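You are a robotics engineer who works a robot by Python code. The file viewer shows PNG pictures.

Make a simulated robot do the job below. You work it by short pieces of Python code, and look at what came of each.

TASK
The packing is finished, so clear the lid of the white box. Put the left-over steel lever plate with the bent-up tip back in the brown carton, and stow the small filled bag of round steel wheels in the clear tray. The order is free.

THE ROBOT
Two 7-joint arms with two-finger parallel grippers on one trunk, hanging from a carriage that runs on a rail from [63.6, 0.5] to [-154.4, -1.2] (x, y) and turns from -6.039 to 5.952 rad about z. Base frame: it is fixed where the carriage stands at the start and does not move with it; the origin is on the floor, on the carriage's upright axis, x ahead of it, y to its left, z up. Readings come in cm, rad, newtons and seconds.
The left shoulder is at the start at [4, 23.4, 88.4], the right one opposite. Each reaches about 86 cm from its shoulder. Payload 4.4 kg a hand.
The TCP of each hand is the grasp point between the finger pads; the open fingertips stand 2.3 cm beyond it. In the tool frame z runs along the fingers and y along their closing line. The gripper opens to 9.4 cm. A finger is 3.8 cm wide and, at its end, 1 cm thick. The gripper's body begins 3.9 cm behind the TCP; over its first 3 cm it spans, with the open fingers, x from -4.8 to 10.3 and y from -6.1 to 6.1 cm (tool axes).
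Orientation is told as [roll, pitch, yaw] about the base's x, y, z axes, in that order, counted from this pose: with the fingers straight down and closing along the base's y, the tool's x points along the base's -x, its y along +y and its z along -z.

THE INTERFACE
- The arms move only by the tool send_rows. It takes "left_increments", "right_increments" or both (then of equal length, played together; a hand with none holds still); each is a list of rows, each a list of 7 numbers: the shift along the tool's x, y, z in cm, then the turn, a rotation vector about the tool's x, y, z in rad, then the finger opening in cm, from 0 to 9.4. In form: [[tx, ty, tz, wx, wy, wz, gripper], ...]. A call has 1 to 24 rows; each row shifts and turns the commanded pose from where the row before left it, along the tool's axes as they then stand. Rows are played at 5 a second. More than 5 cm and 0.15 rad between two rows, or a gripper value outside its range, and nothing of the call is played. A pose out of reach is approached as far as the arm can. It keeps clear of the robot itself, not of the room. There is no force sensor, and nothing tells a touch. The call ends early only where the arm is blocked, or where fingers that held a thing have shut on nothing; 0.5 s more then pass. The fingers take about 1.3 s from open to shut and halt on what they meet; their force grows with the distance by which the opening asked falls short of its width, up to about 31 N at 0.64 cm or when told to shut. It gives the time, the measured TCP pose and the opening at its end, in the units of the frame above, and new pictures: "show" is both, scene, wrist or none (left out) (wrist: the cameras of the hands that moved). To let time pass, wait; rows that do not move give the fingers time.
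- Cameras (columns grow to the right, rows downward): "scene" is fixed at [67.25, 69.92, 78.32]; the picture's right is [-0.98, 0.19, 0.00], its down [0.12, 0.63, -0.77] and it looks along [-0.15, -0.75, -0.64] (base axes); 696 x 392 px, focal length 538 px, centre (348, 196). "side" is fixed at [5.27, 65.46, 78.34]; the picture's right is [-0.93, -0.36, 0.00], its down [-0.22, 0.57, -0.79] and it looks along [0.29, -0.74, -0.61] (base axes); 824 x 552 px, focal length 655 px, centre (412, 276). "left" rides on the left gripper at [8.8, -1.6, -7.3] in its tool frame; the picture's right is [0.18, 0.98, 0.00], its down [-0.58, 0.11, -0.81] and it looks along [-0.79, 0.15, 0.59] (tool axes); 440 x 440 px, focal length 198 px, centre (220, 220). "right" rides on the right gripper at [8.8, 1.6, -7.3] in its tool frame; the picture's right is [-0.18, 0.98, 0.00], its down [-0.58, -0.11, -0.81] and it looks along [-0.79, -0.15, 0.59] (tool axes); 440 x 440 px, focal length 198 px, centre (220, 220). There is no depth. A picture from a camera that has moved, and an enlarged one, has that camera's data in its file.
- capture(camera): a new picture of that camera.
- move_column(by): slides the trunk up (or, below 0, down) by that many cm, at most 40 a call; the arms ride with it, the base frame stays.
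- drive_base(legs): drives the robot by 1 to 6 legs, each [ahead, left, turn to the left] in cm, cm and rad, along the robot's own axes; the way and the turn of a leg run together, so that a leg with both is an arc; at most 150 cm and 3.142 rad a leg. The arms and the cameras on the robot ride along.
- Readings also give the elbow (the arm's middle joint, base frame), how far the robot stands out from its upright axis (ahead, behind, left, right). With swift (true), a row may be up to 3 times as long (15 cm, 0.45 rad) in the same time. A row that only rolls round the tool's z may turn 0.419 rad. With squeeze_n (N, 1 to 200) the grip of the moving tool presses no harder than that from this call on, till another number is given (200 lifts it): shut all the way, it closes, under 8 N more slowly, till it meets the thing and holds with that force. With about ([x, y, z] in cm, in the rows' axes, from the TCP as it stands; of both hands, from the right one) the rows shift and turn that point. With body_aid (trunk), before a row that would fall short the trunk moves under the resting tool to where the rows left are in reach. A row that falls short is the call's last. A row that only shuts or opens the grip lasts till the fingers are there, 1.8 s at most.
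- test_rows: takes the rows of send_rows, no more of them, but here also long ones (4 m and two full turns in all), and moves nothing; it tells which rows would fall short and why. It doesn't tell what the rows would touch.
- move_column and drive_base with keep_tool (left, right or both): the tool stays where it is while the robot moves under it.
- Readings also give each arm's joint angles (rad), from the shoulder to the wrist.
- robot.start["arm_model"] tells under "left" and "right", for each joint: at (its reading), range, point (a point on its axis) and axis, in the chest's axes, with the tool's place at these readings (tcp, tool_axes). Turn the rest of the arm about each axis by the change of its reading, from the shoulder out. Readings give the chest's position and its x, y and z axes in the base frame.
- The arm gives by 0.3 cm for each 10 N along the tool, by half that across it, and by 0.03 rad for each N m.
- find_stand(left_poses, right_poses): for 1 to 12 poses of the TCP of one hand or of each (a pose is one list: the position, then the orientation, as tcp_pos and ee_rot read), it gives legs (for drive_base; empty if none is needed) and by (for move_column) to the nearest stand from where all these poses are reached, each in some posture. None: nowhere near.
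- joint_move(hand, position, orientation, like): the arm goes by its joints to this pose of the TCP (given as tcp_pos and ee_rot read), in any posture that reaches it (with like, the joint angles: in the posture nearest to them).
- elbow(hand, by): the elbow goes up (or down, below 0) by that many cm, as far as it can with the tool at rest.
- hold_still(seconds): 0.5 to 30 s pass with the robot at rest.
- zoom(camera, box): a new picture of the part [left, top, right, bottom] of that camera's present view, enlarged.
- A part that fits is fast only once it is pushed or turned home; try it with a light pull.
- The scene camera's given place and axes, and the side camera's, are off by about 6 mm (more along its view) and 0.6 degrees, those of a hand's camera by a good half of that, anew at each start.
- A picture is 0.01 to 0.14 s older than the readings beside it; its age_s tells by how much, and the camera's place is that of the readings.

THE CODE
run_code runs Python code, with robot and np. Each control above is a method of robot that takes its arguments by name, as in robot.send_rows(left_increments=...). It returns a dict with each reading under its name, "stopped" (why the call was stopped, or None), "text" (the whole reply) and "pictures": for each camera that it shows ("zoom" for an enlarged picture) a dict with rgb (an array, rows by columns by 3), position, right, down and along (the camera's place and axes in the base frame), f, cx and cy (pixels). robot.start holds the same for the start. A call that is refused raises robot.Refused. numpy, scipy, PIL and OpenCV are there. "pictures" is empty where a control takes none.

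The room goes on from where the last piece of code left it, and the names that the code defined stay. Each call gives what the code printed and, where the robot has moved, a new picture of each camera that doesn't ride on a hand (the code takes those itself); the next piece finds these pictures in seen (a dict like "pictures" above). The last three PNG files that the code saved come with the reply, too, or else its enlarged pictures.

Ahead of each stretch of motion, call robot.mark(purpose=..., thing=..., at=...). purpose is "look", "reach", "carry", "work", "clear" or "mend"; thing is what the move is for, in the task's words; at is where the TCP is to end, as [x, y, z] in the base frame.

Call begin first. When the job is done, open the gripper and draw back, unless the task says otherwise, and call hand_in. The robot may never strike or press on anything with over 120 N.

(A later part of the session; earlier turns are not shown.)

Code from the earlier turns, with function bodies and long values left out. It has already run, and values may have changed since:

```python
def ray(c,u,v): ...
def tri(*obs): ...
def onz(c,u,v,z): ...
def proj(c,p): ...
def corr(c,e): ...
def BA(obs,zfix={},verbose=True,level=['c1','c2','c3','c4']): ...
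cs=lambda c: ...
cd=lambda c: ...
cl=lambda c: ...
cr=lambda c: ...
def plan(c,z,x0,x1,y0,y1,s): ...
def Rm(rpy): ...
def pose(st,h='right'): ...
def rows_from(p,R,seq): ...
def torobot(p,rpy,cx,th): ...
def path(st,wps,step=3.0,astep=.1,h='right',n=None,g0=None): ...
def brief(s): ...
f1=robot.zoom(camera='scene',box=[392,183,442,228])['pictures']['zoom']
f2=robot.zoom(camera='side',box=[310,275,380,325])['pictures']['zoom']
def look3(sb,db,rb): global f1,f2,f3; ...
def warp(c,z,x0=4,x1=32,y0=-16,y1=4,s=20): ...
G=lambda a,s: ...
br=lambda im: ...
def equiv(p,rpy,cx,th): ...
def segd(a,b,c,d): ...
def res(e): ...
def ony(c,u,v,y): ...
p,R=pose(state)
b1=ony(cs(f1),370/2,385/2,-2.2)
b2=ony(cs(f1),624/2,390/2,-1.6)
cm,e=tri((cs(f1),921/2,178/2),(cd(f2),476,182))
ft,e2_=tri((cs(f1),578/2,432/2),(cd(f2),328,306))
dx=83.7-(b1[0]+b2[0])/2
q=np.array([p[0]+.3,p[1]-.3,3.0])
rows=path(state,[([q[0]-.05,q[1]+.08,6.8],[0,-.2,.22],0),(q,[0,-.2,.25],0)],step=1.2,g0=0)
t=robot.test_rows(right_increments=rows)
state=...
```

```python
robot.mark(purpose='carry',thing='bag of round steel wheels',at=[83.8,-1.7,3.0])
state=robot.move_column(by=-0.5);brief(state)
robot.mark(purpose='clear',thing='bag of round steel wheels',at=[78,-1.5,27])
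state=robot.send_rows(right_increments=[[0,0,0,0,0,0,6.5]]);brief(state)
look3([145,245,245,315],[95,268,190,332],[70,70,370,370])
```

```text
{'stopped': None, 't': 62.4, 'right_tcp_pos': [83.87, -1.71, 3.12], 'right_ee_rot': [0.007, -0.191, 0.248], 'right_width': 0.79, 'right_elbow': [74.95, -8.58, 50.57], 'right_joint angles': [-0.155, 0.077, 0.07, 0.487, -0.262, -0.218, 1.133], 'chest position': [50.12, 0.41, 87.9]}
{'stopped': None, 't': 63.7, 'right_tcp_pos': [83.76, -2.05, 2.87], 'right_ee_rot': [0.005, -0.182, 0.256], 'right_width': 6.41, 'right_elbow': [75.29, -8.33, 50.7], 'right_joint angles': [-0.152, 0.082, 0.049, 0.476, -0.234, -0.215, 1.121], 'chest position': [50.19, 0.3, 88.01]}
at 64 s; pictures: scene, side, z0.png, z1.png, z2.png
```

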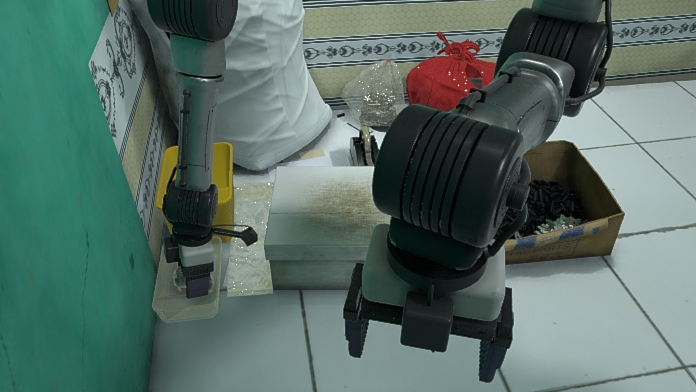

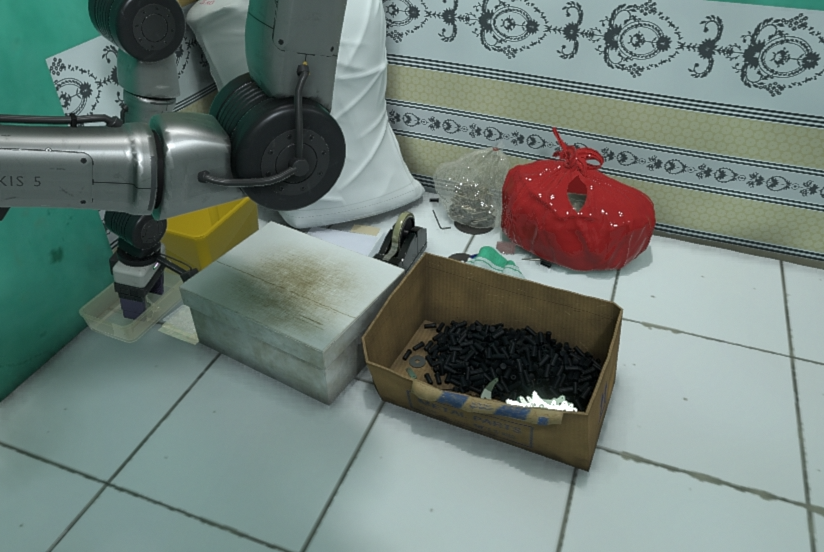

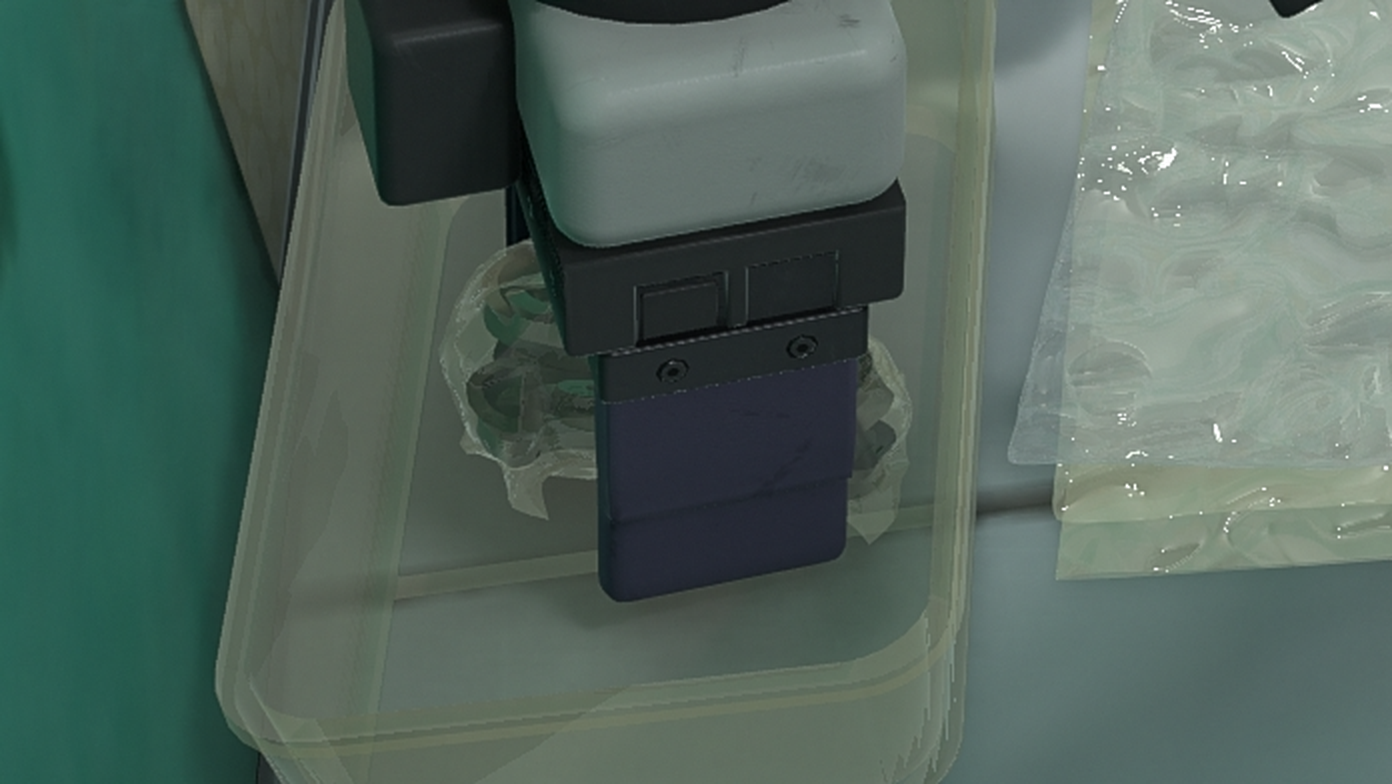

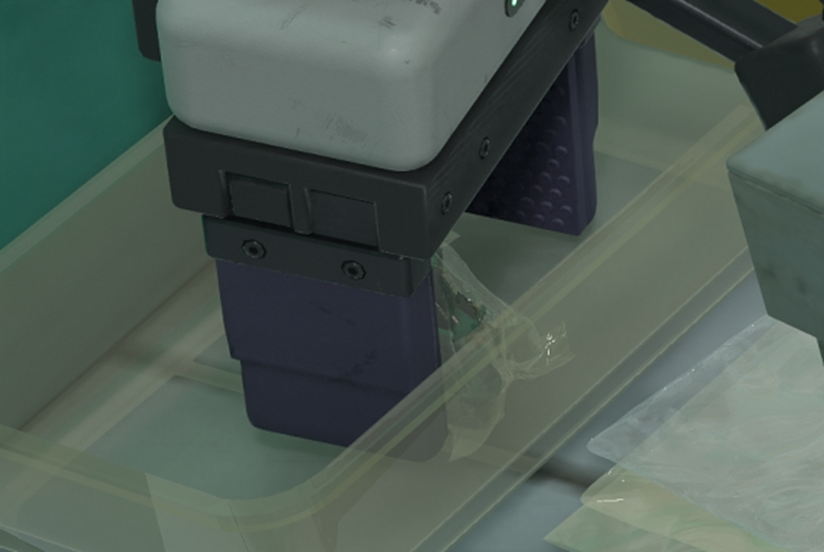

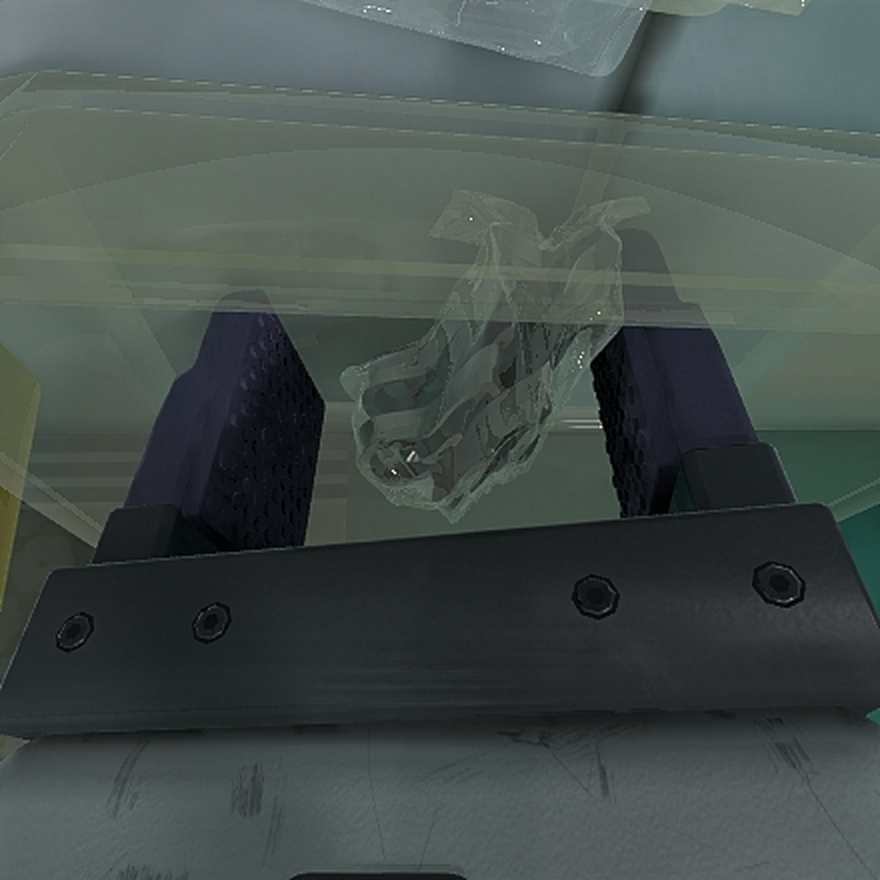

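```python
p=np.array(state['right_tcp_pos']);rot=state['right_ee_rot']
rows=path(state,[(p+[0,.1,1.2],rot,6.5),(p+[0,.4,5],rot,8.5),(p+[0,.5,11],rot,9.4),([77,-1.0,27],rot,9.4)],step=2.3,g0=6.5)
t=robot.test_rows(right_increments=rows);print(t['text'])
robot.mark(purpose='clear',thing='bag of round steel wheels',at=[77,-1.0,27])
state=robot.send_rows(right_increments=rows,squeeze_n=200);brief(state)
look3([130,220,290,330],[70,170,630,480],[100,0,360,260])
```

```text
rows 14 max step 2.3 0.0
every row is in reach
{'stopped': None, 't': 66.8, 'right_tcp_pos': [76.9, -0.59, 27.02], 'right_ee_rot': [0.001, -0.198, 0.246], 'right_width': 9.17, 'right_elbow': [64.24, -28.1, 59.66], 'right_joint angles': [-0.805, 0.021, -0.035, 1.937, -0.204, -1.028, 1.072], 'chest position': [49.86, 0.45, 87.85]}
at 67 s; pictures: scene, side, z0.png, z1.png, z2.png
```

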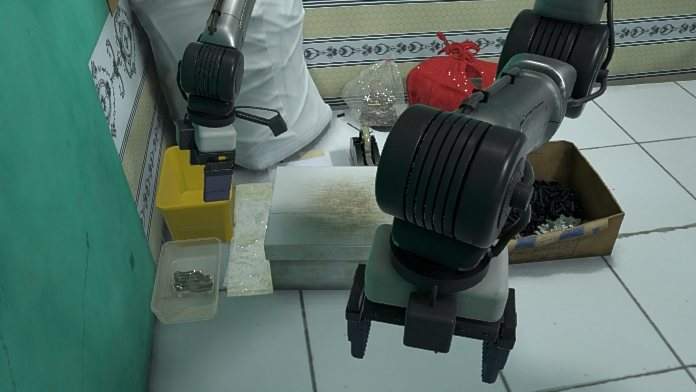

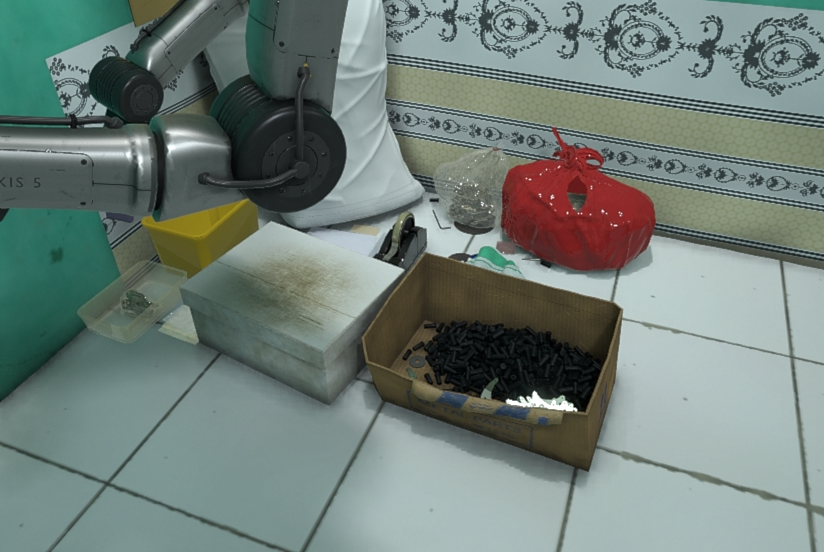

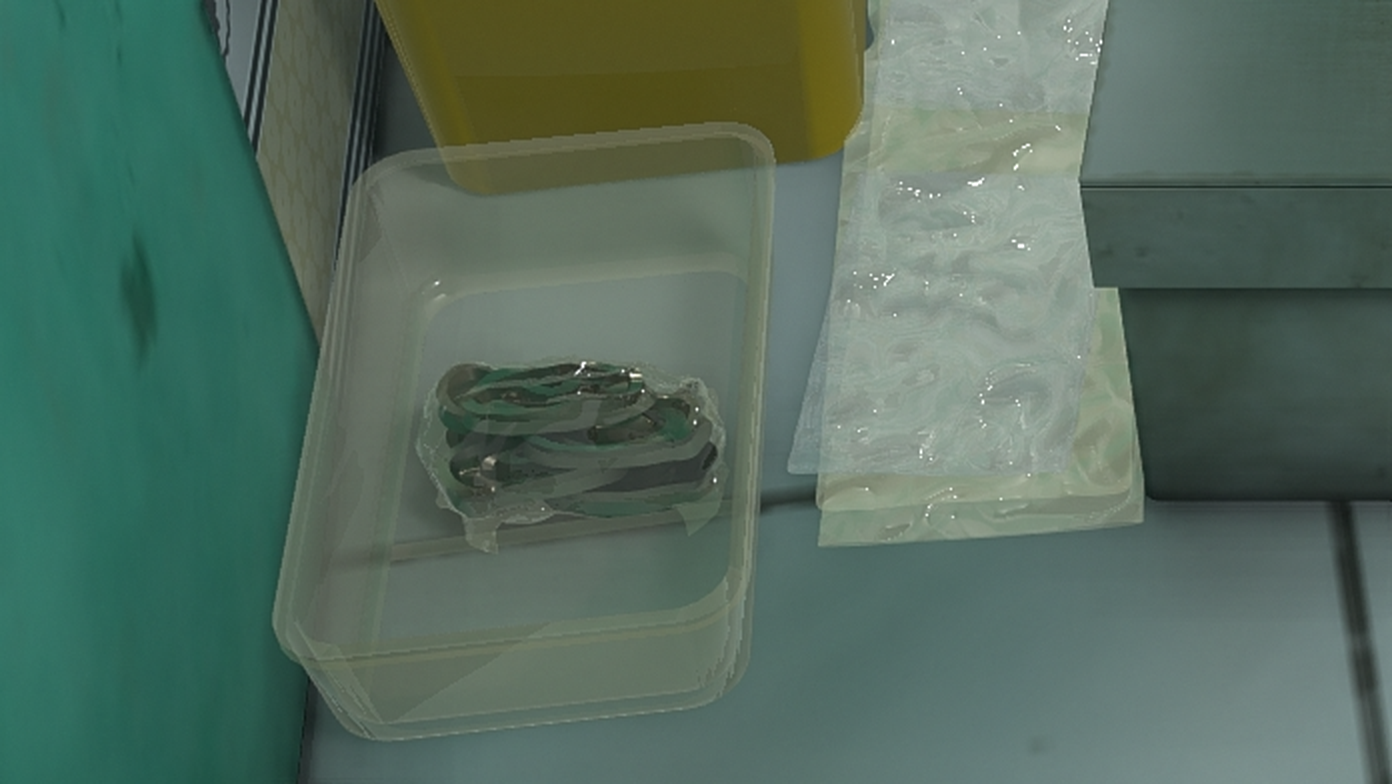

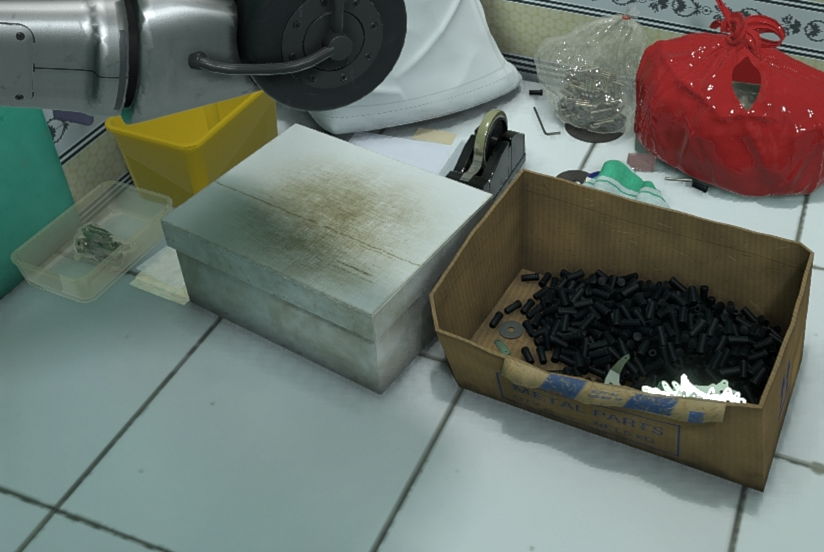

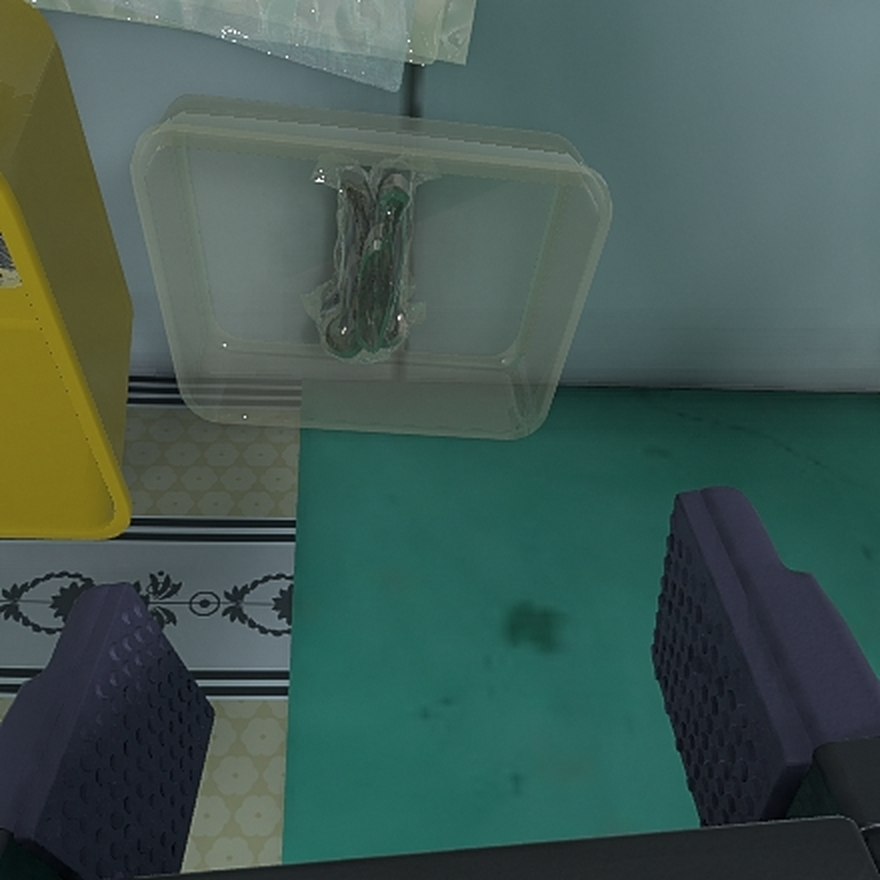

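Request:
hand_in()

```text
Handed in.
```

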